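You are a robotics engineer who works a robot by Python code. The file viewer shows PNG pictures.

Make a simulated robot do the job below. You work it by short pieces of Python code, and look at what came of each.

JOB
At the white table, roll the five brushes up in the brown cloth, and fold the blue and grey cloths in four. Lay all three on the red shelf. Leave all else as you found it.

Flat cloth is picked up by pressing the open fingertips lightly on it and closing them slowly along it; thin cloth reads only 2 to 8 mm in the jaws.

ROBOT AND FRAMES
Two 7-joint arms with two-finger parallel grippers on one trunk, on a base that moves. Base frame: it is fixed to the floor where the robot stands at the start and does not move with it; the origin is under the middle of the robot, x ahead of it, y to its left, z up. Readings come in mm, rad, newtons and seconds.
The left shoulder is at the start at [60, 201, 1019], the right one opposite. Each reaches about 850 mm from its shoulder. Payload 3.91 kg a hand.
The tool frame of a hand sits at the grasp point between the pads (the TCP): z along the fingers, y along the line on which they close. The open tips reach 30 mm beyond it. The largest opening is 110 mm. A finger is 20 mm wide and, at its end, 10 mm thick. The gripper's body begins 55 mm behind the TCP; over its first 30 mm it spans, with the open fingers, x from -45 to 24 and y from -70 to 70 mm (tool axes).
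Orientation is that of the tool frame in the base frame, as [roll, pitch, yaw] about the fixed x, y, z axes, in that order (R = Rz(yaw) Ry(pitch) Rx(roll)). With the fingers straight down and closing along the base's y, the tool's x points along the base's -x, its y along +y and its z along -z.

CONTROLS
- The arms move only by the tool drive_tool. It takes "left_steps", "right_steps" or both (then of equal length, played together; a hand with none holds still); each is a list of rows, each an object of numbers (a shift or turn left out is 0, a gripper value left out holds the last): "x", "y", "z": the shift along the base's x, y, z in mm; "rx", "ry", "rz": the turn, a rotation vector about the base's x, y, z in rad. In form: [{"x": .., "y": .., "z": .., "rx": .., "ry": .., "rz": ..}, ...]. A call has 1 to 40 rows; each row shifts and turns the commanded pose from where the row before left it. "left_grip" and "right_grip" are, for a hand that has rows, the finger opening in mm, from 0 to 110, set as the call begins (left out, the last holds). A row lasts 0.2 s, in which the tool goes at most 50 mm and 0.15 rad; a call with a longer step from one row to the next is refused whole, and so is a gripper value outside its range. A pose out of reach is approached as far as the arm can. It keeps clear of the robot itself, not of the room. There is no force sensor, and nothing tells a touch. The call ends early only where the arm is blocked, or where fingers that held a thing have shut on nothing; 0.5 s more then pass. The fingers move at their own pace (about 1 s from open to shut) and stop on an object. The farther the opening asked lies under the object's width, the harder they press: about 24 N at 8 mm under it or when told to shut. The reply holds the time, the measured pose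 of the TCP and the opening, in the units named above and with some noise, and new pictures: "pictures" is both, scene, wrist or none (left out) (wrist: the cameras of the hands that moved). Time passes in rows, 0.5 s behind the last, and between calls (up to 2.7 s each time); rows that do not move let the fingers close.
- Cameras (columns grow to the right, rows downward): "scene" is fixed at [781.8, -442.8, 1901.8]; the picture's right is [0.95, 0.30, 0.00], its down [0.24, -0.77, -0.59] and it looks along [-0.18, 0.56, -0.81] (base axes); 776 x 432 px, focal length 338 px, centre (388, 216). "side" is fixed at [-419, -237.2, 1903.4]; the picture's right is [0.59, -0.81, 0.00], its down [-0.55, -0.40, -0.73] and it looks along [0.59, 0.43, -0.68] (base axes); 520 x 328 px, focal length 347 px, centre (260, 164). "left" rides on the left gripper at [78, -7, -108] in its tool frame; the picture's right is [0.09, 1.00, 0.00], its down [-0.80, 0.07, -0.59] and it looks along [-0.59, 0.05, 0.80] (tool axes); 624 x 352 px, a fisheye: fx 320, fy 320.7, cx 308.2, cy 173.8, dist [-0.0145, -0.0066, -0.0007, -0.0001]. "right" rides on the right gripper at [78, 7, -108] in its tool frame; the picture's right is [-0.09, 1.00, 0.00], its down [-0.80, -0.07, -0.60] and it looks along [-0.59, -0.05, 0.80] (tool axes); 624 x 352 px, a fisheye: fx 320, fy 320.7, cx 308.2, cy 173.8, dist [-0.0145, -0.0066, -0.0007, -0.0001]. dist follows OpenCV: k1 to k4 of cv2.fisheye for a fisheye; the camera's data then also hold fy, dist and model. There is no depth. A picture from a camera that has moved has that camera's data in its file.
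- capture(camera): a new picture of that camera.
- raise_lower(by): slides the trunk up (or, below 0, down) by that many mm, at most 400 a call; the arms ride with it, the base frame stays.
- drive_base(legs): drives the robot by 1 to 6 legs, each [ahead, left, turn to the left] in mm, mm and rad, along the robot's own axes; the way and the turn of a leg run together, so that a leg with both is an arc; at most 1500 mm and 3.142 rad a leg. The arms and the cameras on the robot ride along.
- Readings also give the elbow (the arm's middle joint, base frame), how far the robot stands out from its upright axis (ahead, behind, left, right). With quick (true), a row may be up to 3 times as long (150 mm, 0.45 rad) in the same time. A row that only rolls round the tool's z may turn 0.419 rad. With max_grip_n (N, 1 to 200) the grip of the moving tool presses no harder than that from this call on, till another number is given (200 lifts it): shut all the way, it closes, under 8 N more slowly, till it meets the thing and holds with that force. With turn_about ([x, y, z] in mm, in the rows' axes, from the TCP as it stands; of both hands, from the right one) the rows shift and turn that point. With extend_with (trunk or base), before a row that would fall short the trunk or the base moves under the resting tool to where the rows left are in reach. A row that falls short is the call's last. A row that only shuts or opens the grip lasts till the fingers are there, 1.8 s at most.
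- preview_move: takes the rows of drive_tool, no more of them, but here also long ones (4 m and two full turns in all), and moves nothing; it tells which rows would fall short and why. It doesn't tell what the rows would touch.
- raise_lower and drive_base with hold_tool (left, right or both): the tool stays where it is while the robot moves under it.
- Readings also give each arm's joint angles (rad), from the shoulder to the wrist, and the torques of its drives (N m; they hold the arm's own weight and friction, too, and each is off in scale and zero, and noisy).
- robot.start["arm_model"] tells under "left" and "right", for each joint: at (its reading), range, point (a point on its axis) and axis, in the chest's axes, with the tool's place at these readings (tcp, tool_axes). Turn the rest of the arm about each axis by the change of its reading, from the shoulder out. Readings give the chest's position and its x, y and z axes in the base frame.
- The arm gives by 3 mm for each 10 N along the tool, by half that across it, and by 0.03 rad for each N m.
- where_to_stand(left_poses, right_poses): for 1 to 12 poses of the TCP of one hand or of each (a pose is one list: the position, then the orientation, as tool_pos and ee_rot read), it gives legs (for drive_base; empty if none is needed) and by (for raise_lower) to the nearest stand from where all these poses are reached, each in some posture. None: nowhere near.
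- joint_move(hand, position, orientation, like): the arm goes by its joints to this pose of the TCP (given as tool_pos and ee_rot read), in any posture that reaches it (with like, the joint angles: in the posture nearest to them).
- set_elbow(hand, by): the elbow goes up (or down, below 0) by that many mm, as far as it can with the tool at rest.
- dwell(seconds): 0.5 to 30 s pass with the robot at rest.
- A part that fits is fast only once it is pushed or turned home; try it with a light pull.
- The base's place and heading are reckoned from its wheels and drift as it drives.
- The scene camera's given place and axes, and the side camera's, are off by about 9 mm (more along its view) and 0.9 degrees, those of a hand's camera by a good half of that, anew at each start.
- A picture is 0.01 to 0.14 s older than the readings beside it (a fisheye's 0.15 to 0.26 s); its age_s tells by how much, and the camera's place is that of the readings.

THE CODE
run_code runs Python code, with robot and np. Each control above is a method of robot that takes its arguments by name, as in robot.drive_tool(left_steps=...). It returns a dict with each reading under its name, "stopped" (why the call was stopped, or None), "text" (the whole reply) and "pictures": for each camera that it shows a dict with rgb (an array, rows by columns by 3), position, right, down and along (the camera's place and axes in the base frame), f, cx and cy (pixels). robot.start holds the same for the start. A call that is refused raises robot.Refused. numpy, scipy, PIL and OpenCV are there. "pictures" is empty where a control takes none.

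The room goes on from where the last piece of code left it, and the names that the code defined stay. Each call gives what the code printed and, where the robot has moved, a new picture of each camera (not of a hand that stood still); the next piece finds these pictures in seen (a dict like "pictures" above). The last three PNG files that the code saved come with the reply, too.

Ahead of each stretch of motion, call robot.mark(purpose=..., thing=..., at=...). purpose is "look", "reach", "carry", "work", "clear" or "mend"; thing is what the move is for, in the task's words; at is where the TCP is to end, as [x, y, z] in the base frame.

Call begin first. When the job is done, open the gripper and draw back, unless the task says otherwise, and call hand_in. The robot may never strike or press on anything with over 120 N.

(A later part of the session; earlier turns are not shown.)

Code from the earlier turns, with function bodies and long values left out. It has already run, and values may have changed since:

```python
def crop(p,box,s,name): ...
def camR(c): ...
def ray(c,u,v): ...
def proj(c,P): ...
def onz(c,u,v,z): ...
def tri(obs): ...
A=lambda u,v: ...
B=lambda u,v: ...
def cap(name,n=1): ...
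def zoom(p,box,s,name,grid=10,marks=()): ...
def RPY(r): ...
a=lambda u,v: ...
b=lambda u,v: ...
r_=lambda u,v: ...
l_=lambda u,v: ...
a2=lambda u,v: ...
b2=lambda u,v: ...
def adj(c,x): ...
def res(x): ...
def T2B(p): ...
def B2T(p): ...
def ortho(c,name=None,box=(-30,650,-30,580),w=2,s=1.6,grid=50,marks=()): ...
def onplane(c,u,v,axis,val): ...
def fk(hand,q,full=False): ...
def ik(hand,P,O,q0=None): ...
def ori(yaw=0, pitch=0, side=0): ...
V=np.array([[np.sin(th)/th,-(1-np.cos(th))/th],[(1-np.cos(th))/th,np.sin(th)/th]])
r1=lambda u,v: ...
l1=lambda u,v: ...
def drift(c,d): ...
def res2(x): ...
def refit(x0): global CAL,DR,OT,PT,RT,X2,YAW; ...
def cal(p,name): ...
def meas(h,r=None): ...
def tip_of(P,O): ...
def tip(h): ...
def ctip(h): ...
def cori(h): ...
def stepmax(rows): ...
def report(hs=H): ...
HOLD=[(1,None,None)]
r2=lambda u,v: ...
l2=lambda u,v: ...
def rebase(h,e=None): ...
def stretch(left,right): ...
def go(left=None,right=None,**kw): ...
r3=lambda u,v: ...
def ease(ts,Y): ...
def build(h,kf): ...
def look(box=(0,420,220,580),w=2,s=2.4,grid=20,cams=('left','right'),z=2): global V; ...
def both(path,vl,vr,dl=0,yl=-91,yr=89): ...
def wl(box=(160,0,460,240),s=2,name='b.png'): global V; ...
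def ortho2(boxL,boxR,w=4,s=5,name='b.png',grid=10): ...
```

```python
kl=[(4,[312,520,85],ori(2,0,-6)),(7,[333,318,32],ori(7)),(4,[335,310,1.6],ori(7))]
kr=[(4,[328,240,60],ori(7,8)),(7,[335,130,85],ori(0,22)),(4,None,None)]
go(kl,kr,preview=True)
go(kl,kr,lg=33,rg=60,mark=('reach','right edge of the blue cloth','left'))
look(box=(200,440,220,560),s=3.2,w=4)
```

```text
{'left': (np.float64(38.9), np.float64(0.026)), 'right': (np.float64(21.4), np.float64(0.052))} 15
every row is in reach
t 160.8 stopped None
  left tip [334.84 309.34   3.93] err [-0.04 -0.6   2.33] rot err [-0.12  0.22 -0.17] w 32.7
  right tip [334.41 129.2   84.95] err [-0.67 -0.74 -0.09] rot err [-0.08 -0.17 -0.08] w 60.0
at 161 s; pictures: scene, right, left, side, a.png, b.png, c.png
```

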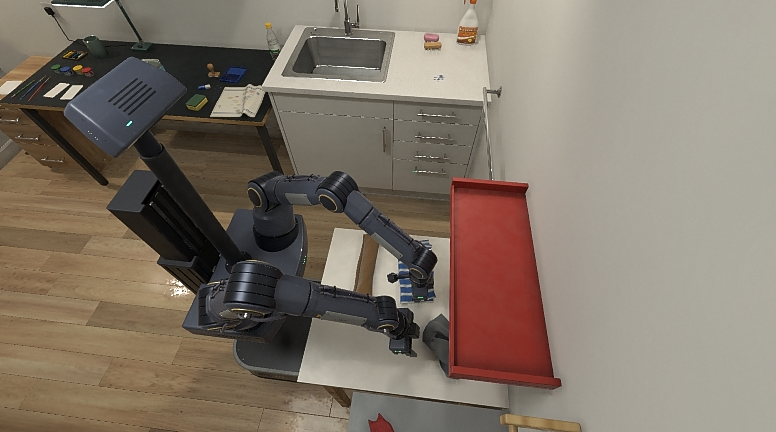

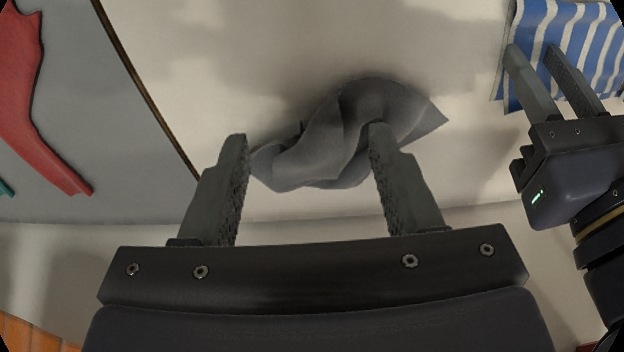

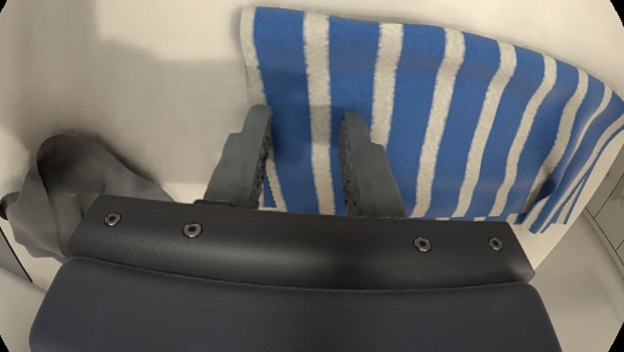

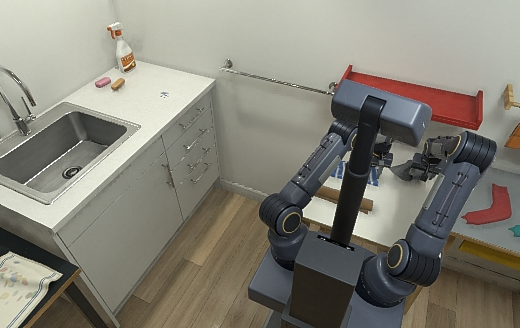

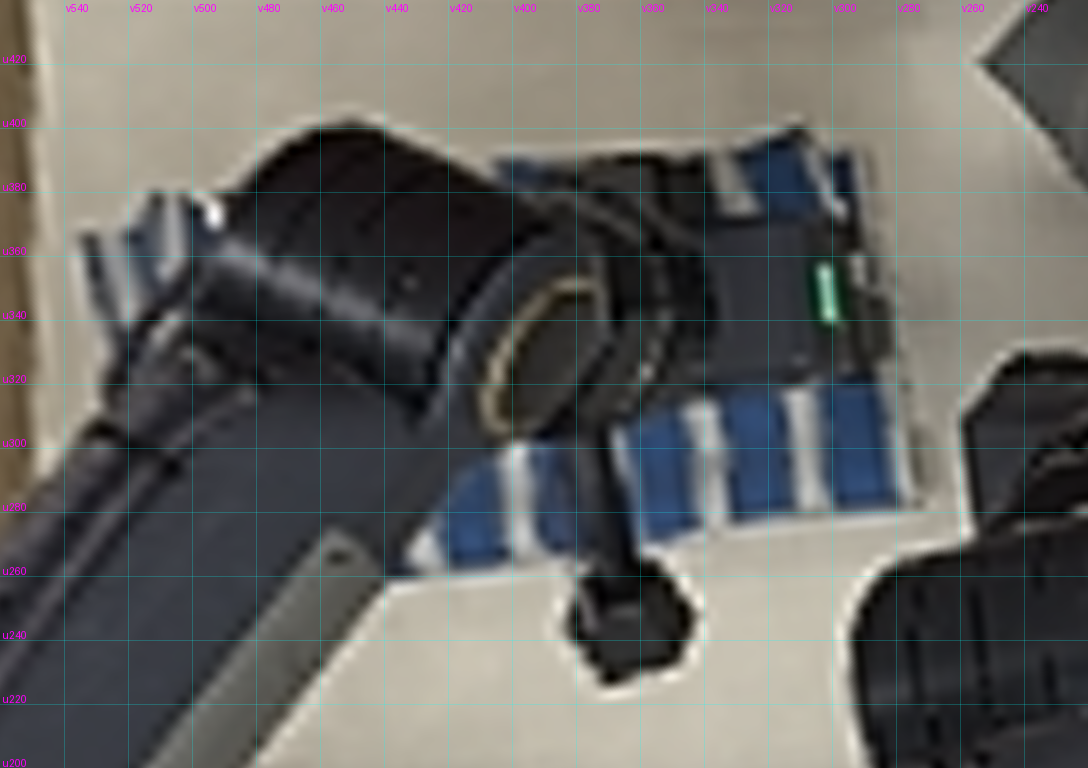

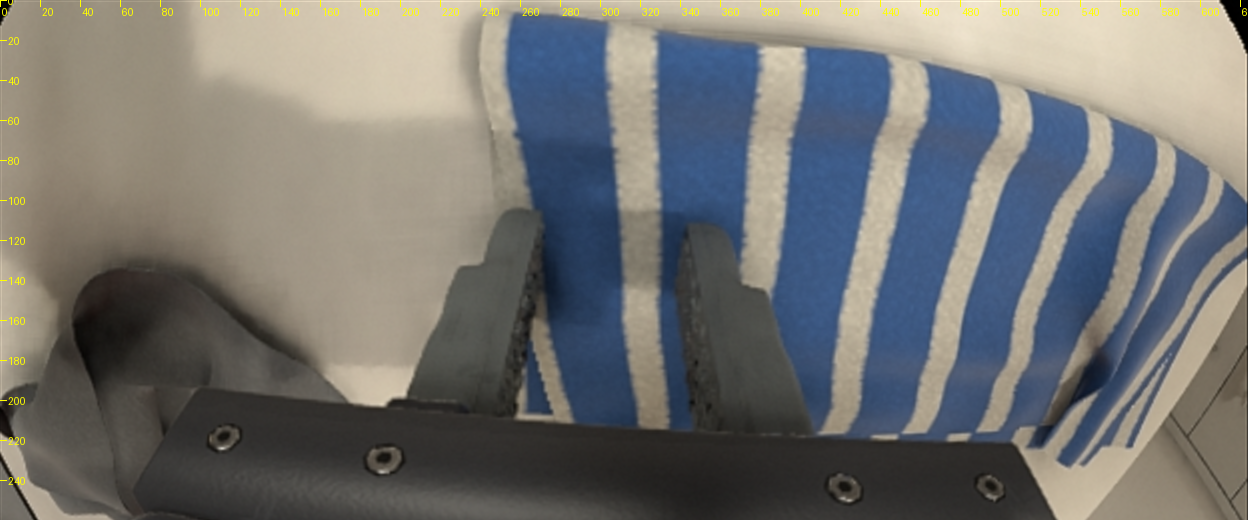

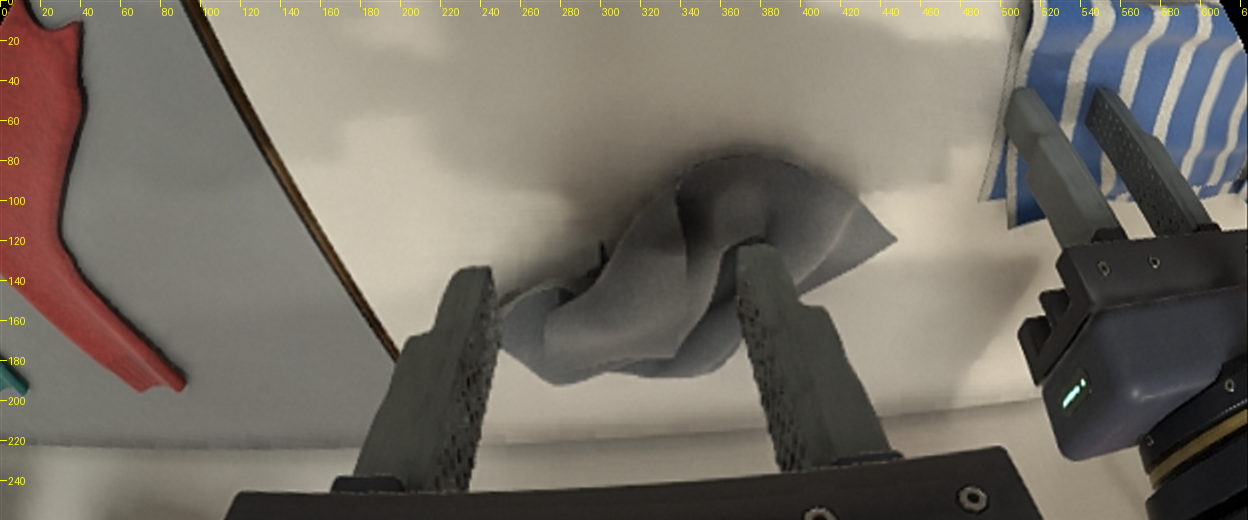

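```python
go(left=[(5,[333.5,322,1.3],None)],lg=0,max_grip_n=20,mark=('work','blue cloth'))
wl(box=(160,0,460,240),name='c.png'); zoom(V['right'],(460,0,624,160),6,'b.png',20)
```

```text
t 162.0 stopped None
  left tip [333.77 319.79   3.83] err [ 0.19 -2.05  2.53] rot err [-0.3  -0.15 -0.17] w 1.9
at 162 s; pictures: scene, left, side, c.png, b.png
```

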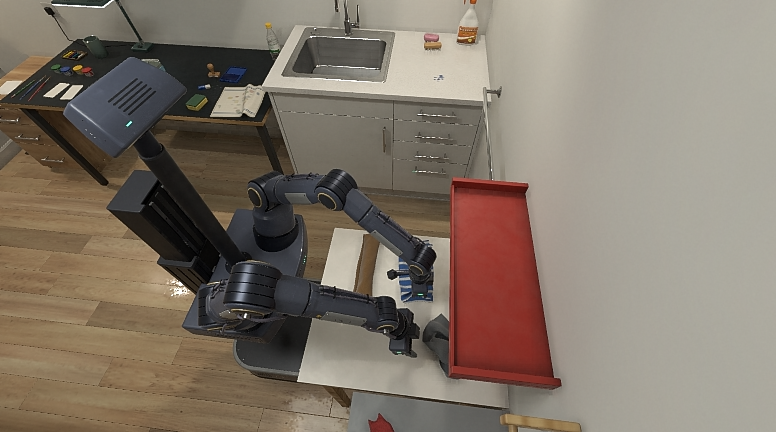

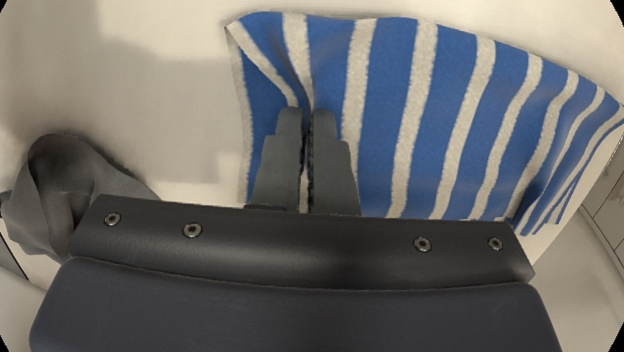

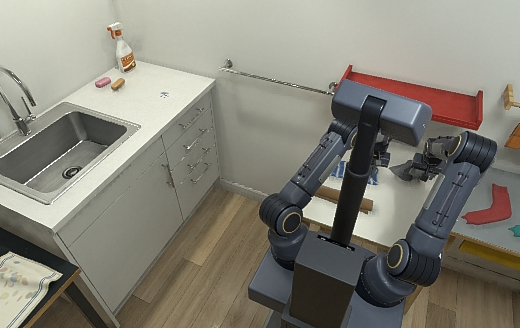

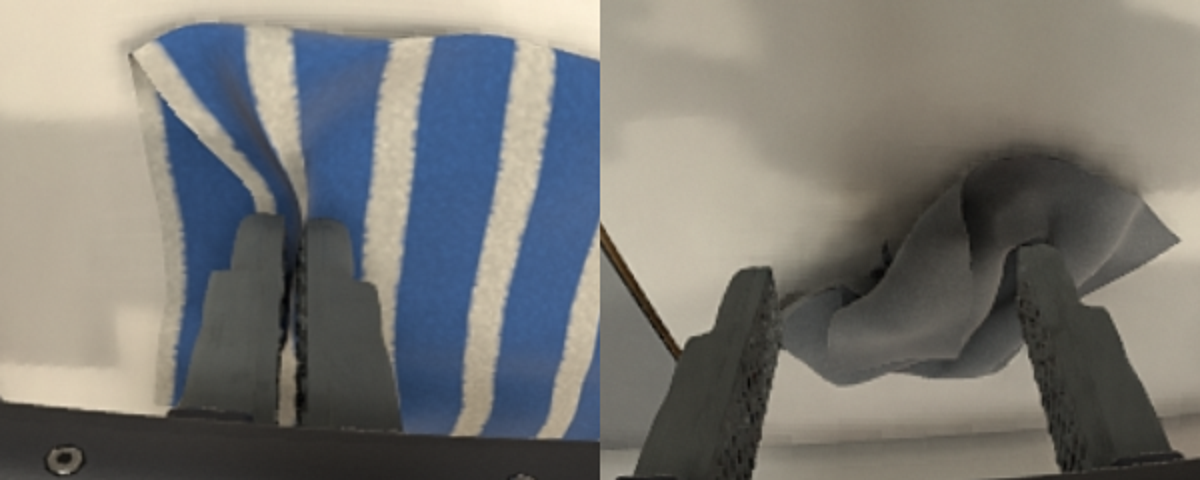

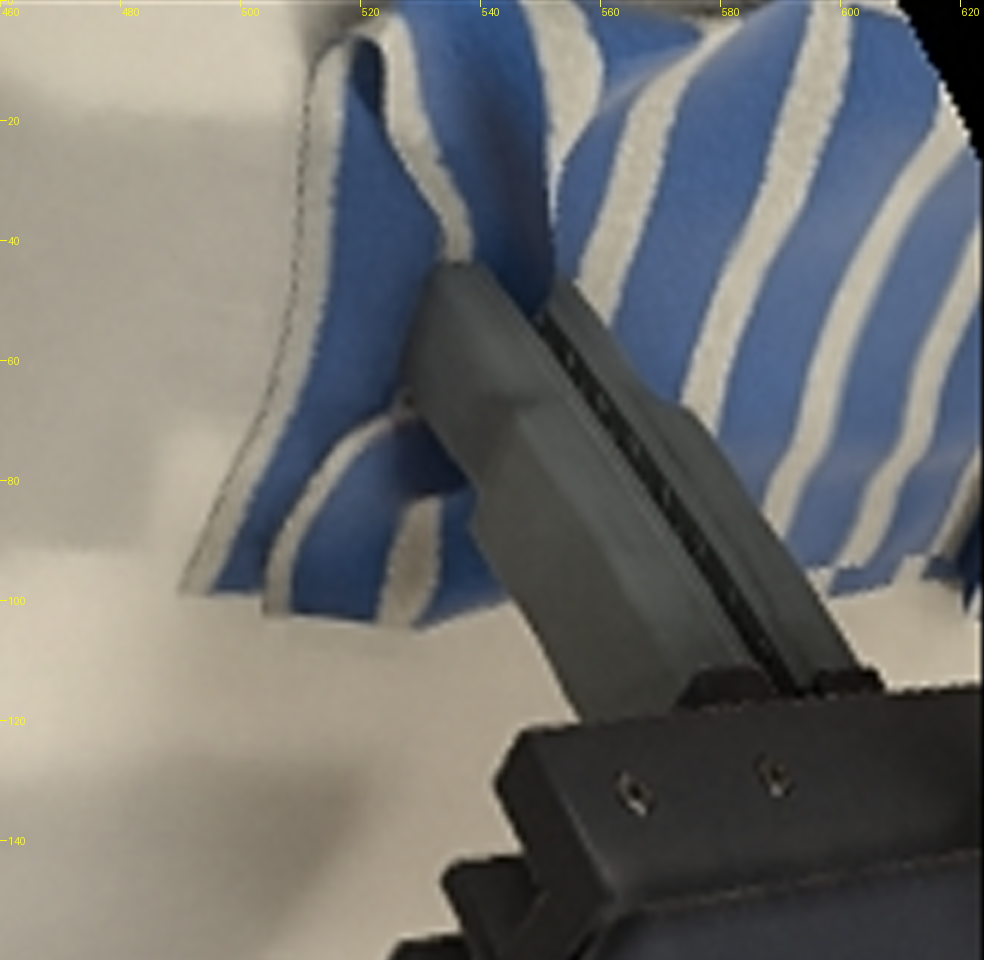

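```python
go(left=[(2,[333.5,320,8],None)],mark=('mend','blue cloth'),quiet=True)
go(left=[(4,[335,309,8],ori(7,0,0.8))],lg=37,max_grip_n=200)
wl(box=(160,0,460,240),name='c.png'); zoom(V['right'],(460,0,624,160),6,'b.png',20); ortho(V['left'],'a.png',box=(270,410,260,380),w=4,s=7,grid=10)
```

```text
t 164.6 stopped None
  left tip [334.21 309.58   7.73] err [-0.63  0.43 -0.27] rot err [ 0.29  0.31 -0.05] w 36.9
at 165 s; pictures: scene, left, side, c.png, b.png, a.png
```

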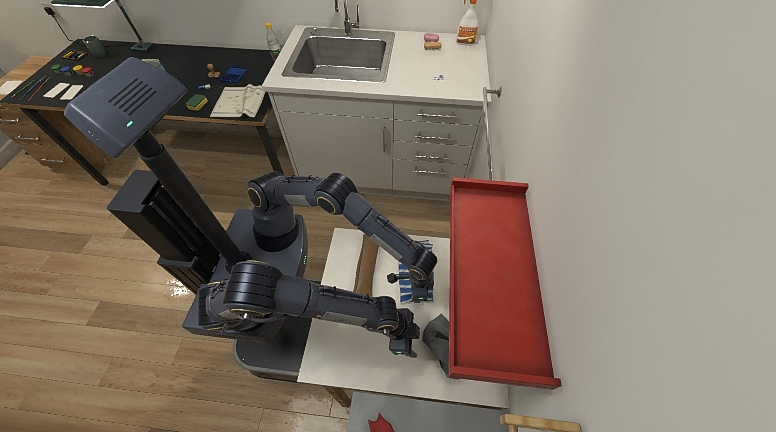

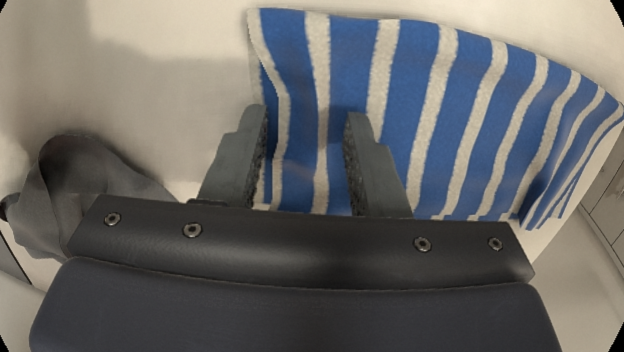

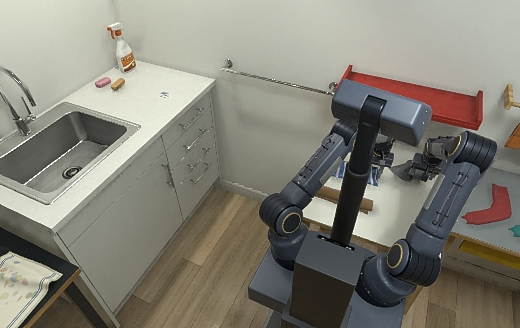

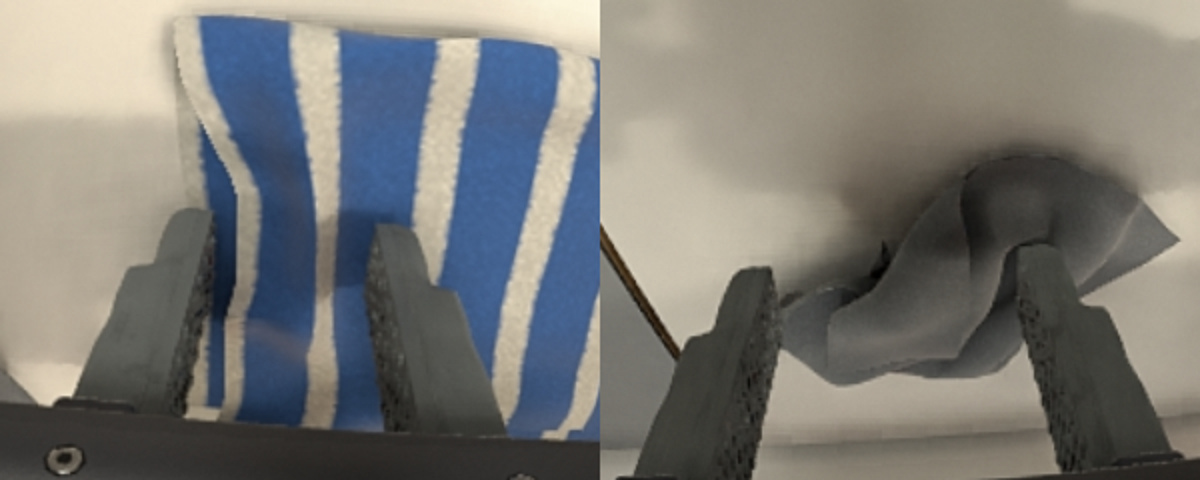

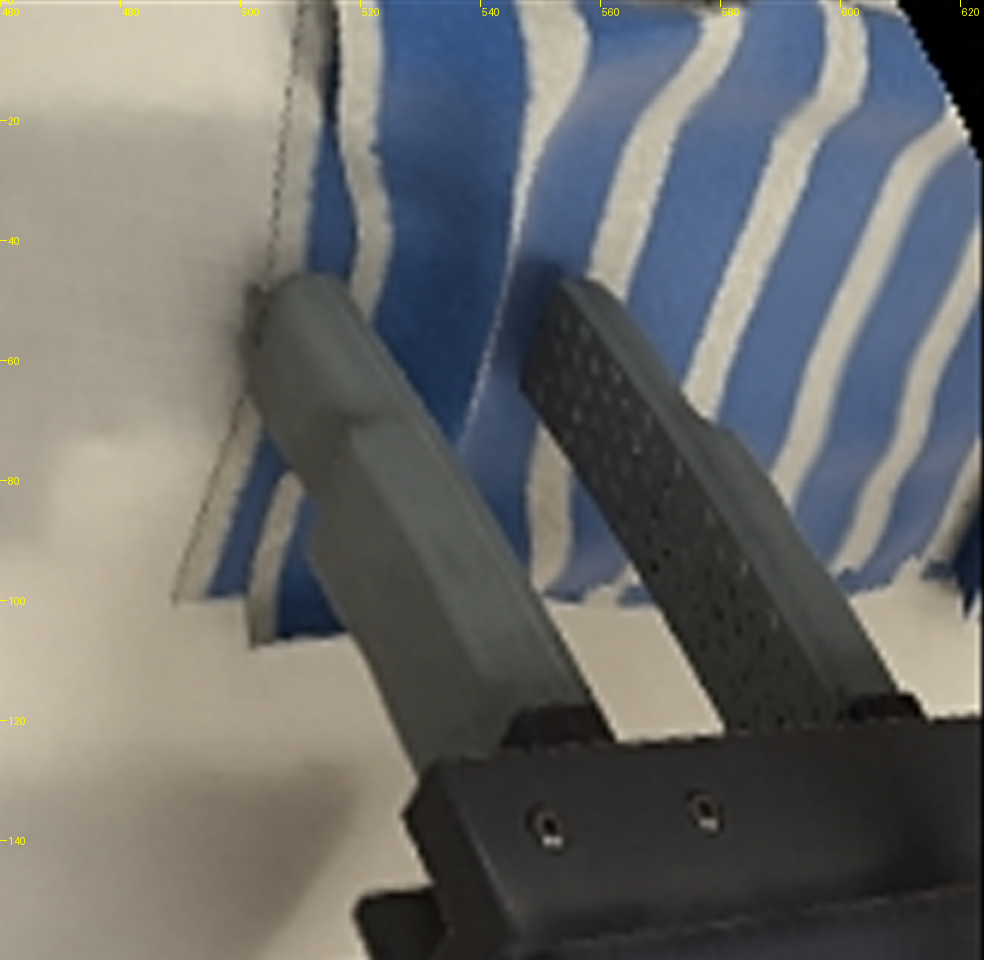

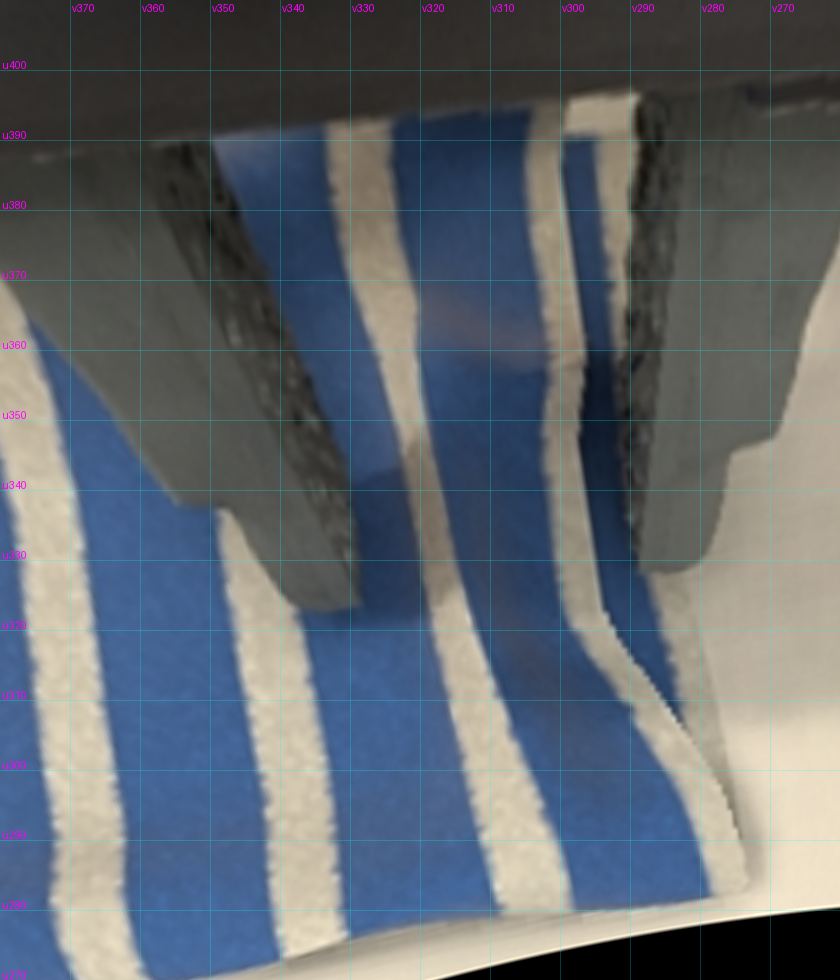

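```python
go(left=[(3,[335,310.5,1.0],None)],mark=('mend','blue cloth'))
go(left=[(5,[333.5,325,1.0],None)],lg=0,max_grip_n=20,mark=('work','blue cloth'))
wl(box=(160,0,460,240),name='c.png'); zoom(V['right'],(460,0,624,160),6,'b.png',20)
```

```text
t 165.4 stopped None
  left tip [335.08 310.18   3.73] err [ 0.13 -0.3   2.73] rot err [-0.03  0.09 -0.05] w 36.9
t 166.8 stopped None
  left tip [334.24 323.63   3.73] err [ 0.56 -1.23  2.73] rot err [-0.26 -0.34 -0.17] w 2.5
at 167 s; pictures: scene, left, side, c.png, b.png
```

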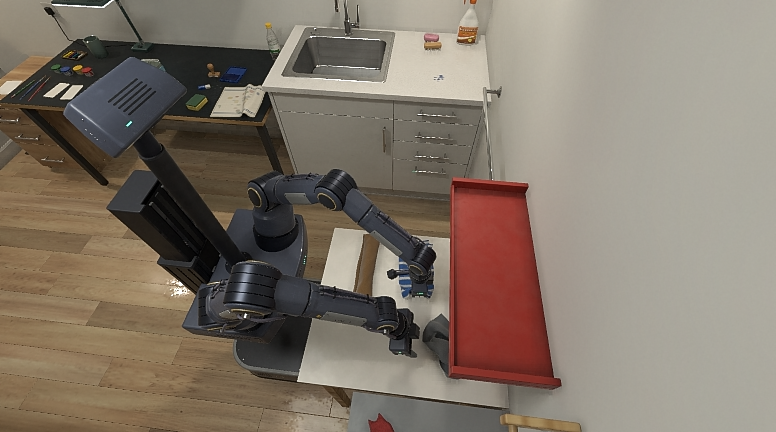

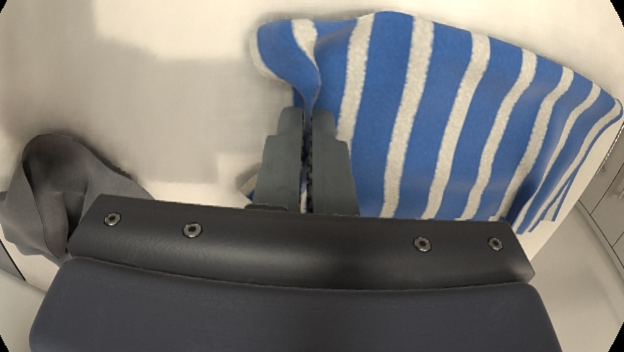

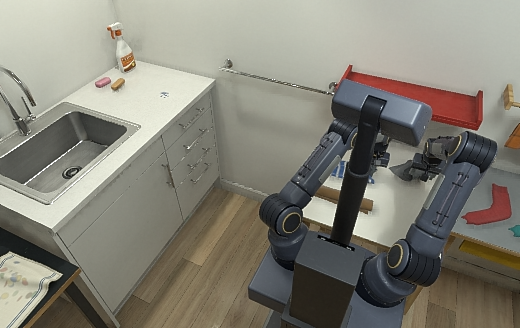

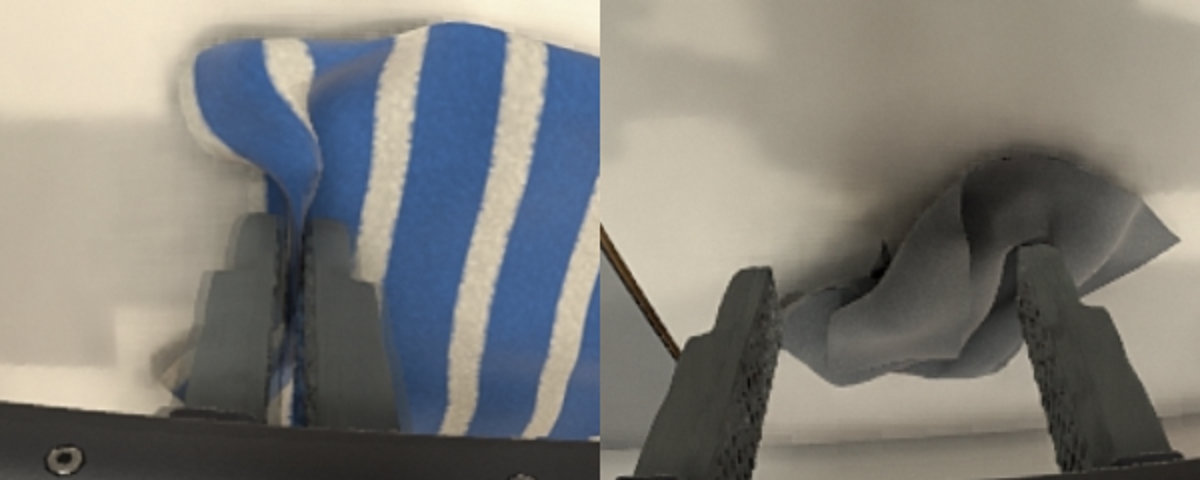

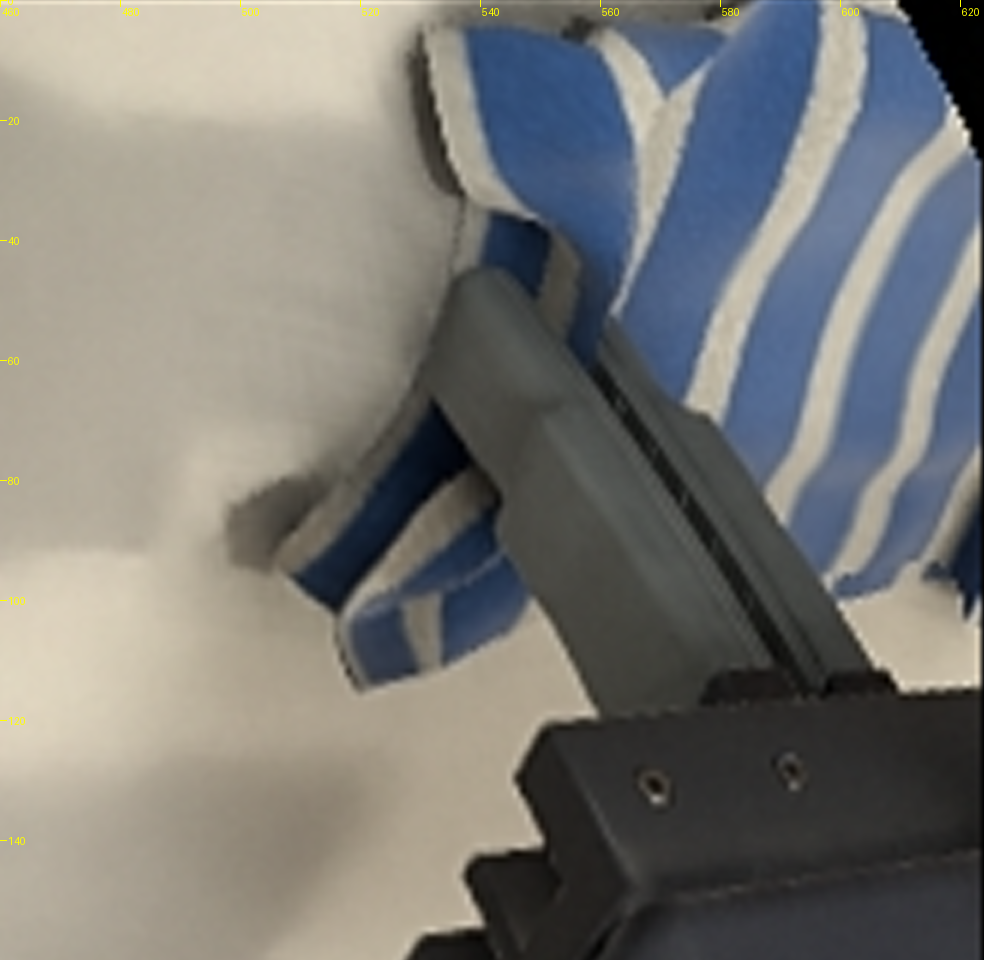

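```python
kl=[(3,[332,331,28],ori(7,2,-3)),(4,[329,362,60],ori(7,5,-10)),(4,[325,408,68],ori(7,5,-22))]
go(left=kl,mark=('work','blue cloth'))
wl(box=(100,0,520,240),s=1.5,name='c.png'); zoom(V['right'],(460,0,624,160),6,'b.png',20); zoom(V['scene'],(380,220,460,320),10,'a.png',10)
```

```text
t 170.3 stopped None
  left tip [324.62 408.8   66.99] err [-0.31  0.74 -0.98] rot err [ 0.11  0.11 -0.1 ] w 2.4
at 170 s; pictures: scene, left, side, c.png, b.png, a.png
```

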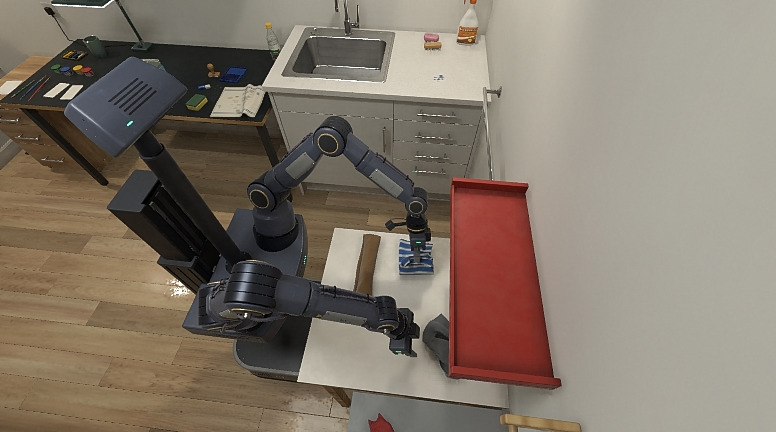

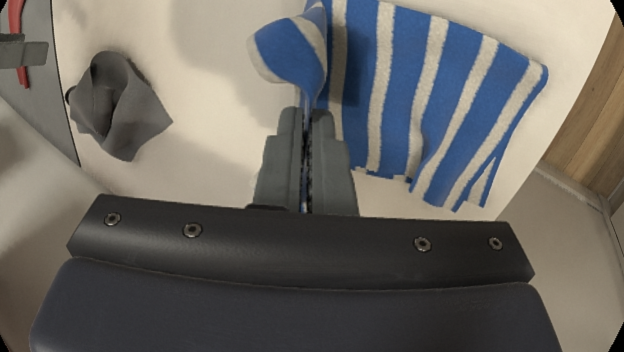

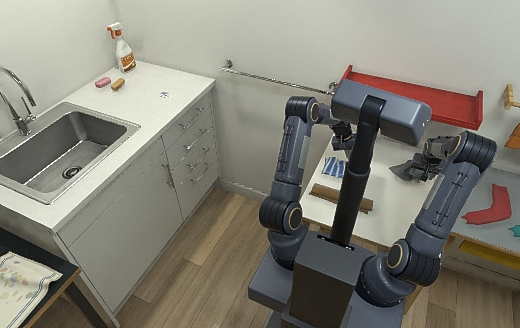

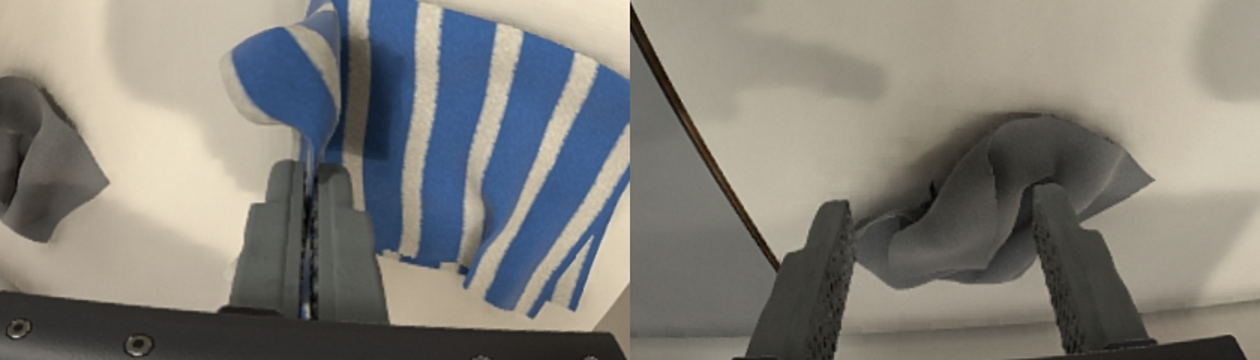

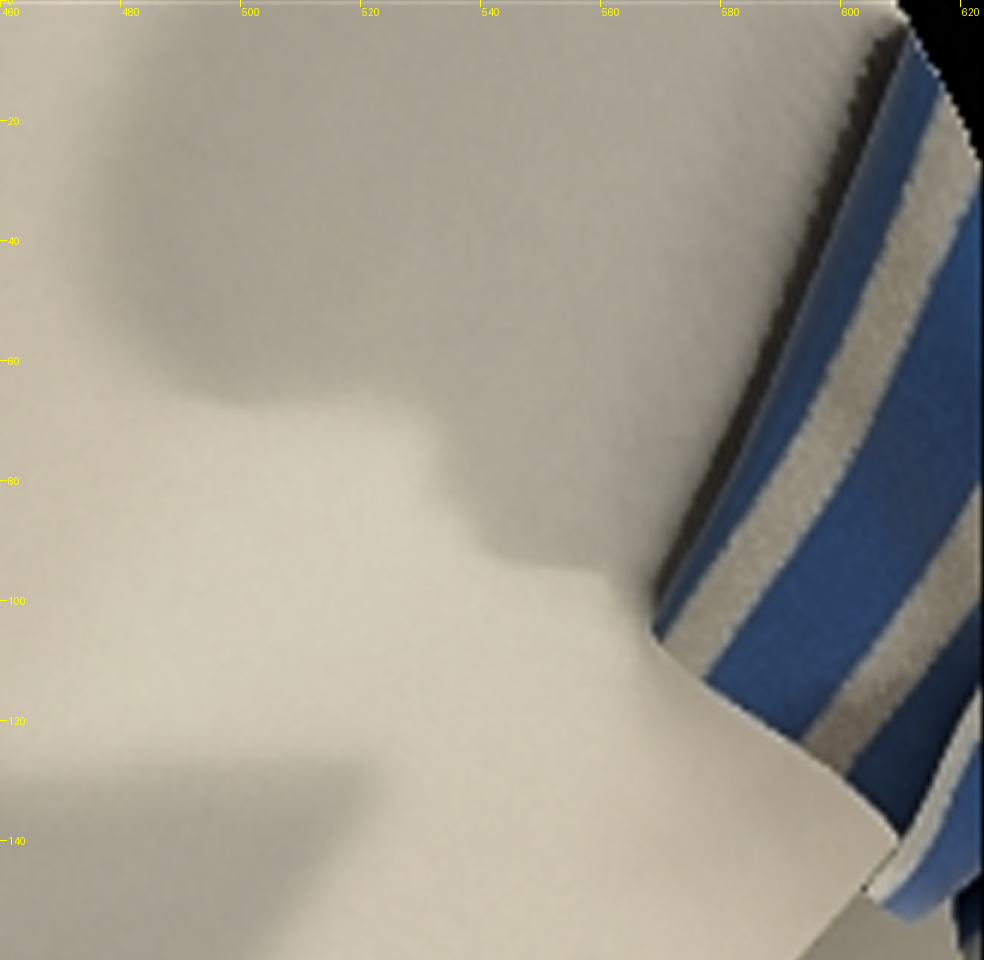

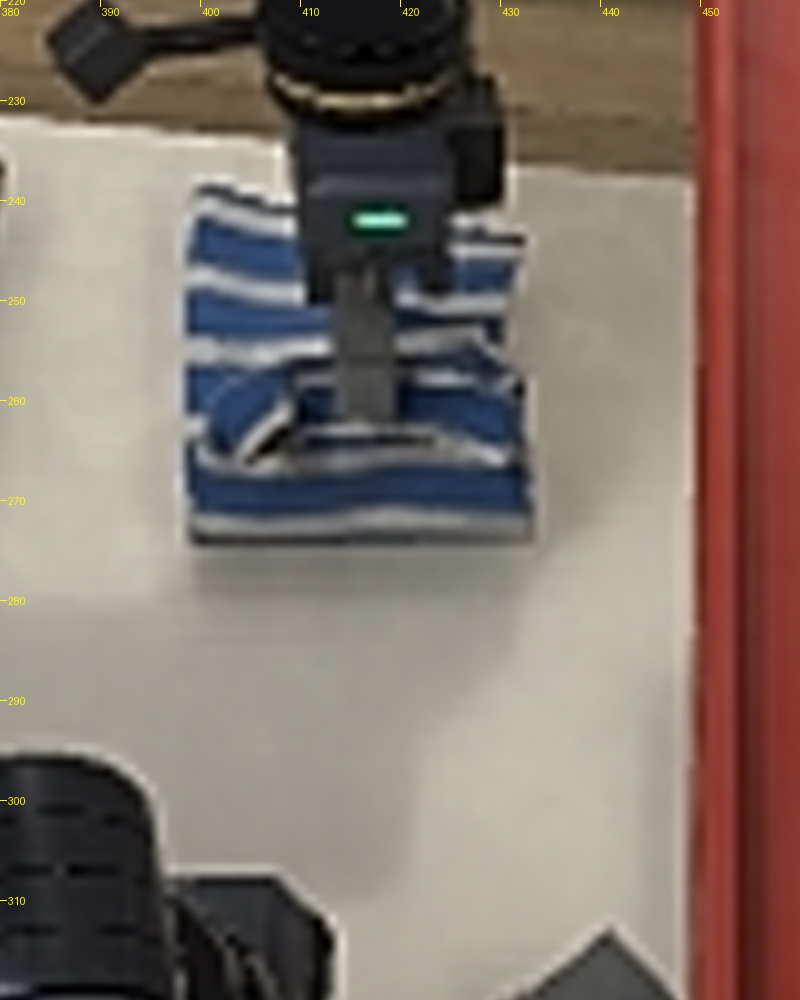

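```python
print([onplane(V['left'],u,v,2,4)[:2] for u,v in ((546,64),(518,128),(484,207),(458,212))])
kl=[(3,[321,446,54],ori(7,4,-32)),(4,[318,481,20],ori(7,2,-38))]
go(left=kl,mark=('work','blue cloth'))
wl(box=(100,0,520,240),s=1.5,name='c.png'); zoom(V['left'],(160,0,520,240),3.2,'b.png',20); zoom(V['scene'],(380,220,460,300),12,'a.png',10)
```

```text
[array([256.56, 519.34]), array([301.74, 522.7 ]), array([366.89, 534.31]), array([380.94, 519.24])]
t 172.1 stopped None
  left tip [317.28 481.33  19.14] err [-0.81  0.37 -0.9 ] rot err [-0.11 -0.06  0.21] w 2.4
at 172 s; pictures: scene, left, side, c.png, b.png, a.png
```

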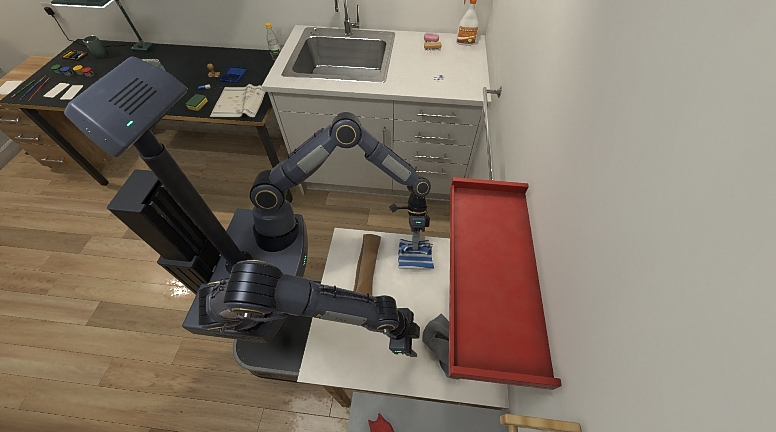

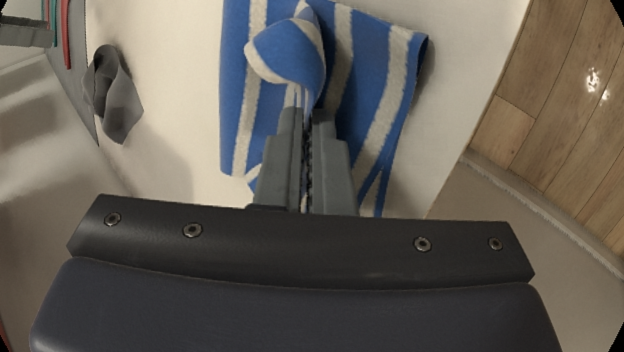

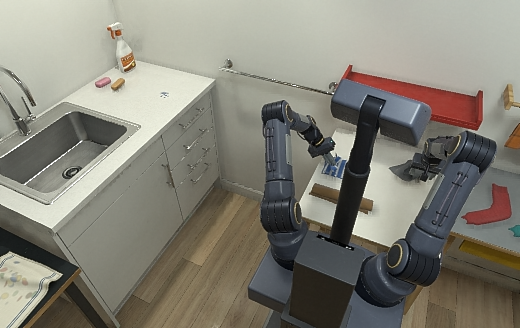

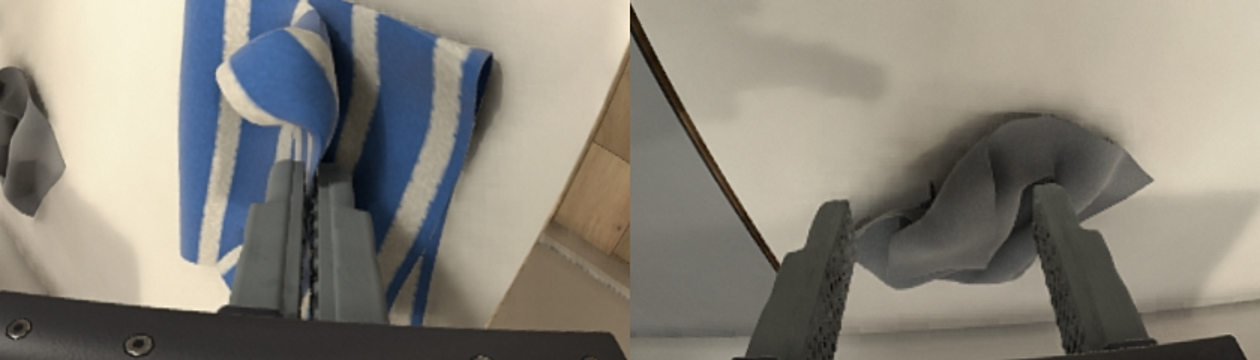

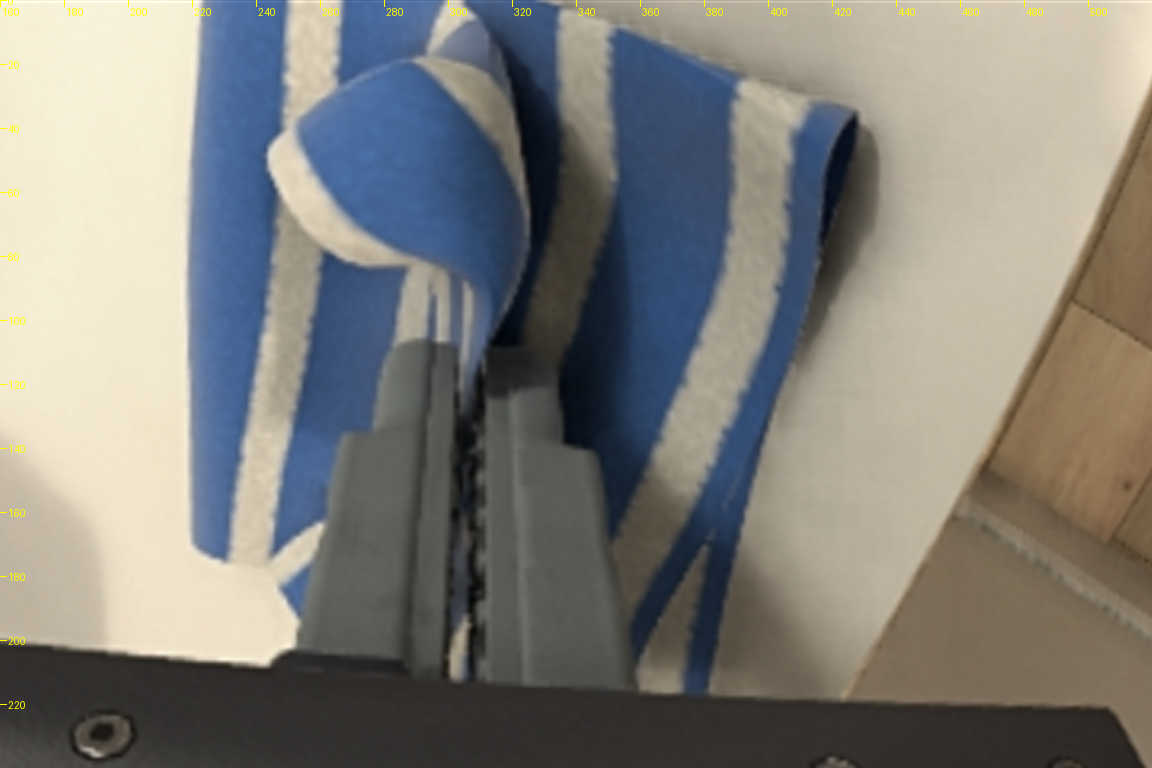

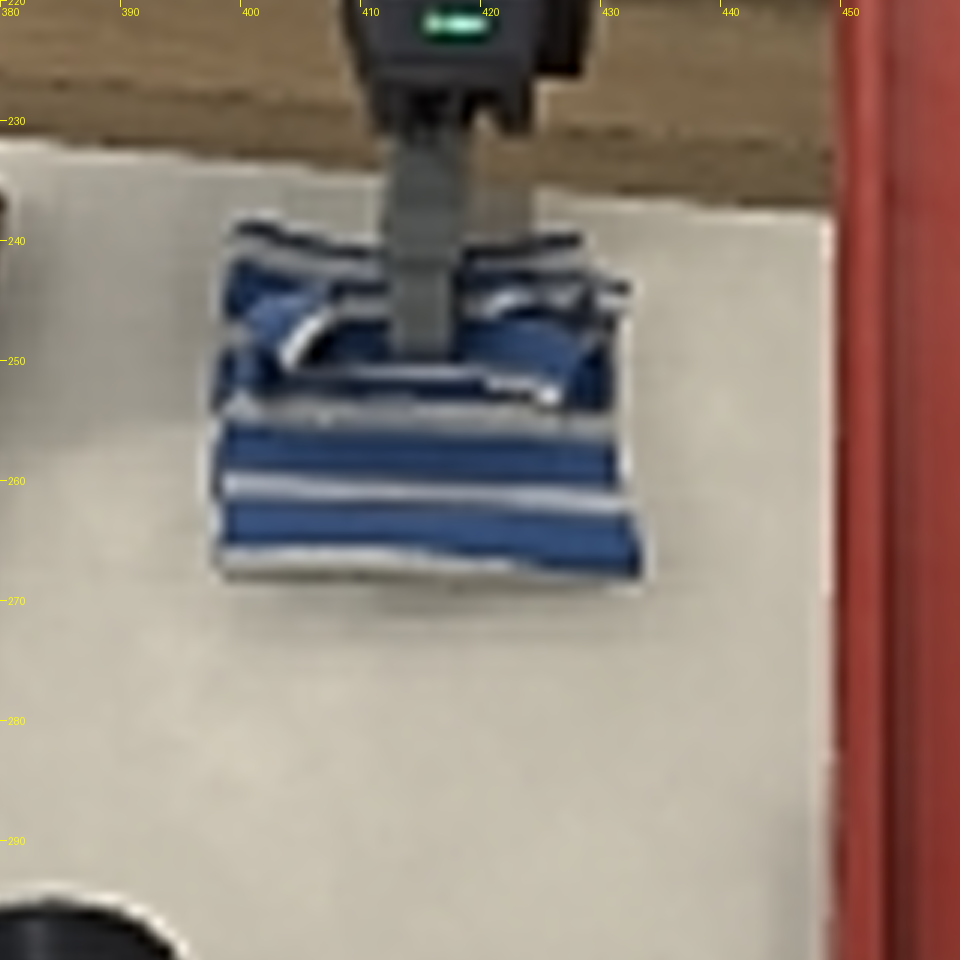

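```python
go(left=HOLD,lg=16,max_grip_n=200,mark=('clear','blue cloth'),quiet=True)
go(left=[(3,[318,500,44],ori(7,2,-30)),(4,[320,490,48],ori(7,2,-4))],lg=70)
wl(box=(100,0,520,240),s=1.5,name='c.png'); zoom(V['left'],(160,0,520,240),3.2,'b.png',20); ortho(V['scene'],'a.png',box=(220,420,380,560),w=8,s=5,grid=20)
```

```text
t 174.7 stopped None
  left tip [319.69 489.61  47.72] err [-0.23 -0.32 -0.28] rot err [-0.14  0.16  0.11] w 70.0
at 175 s; pictures: scene, left, side, c.png, b.png, a.png
```

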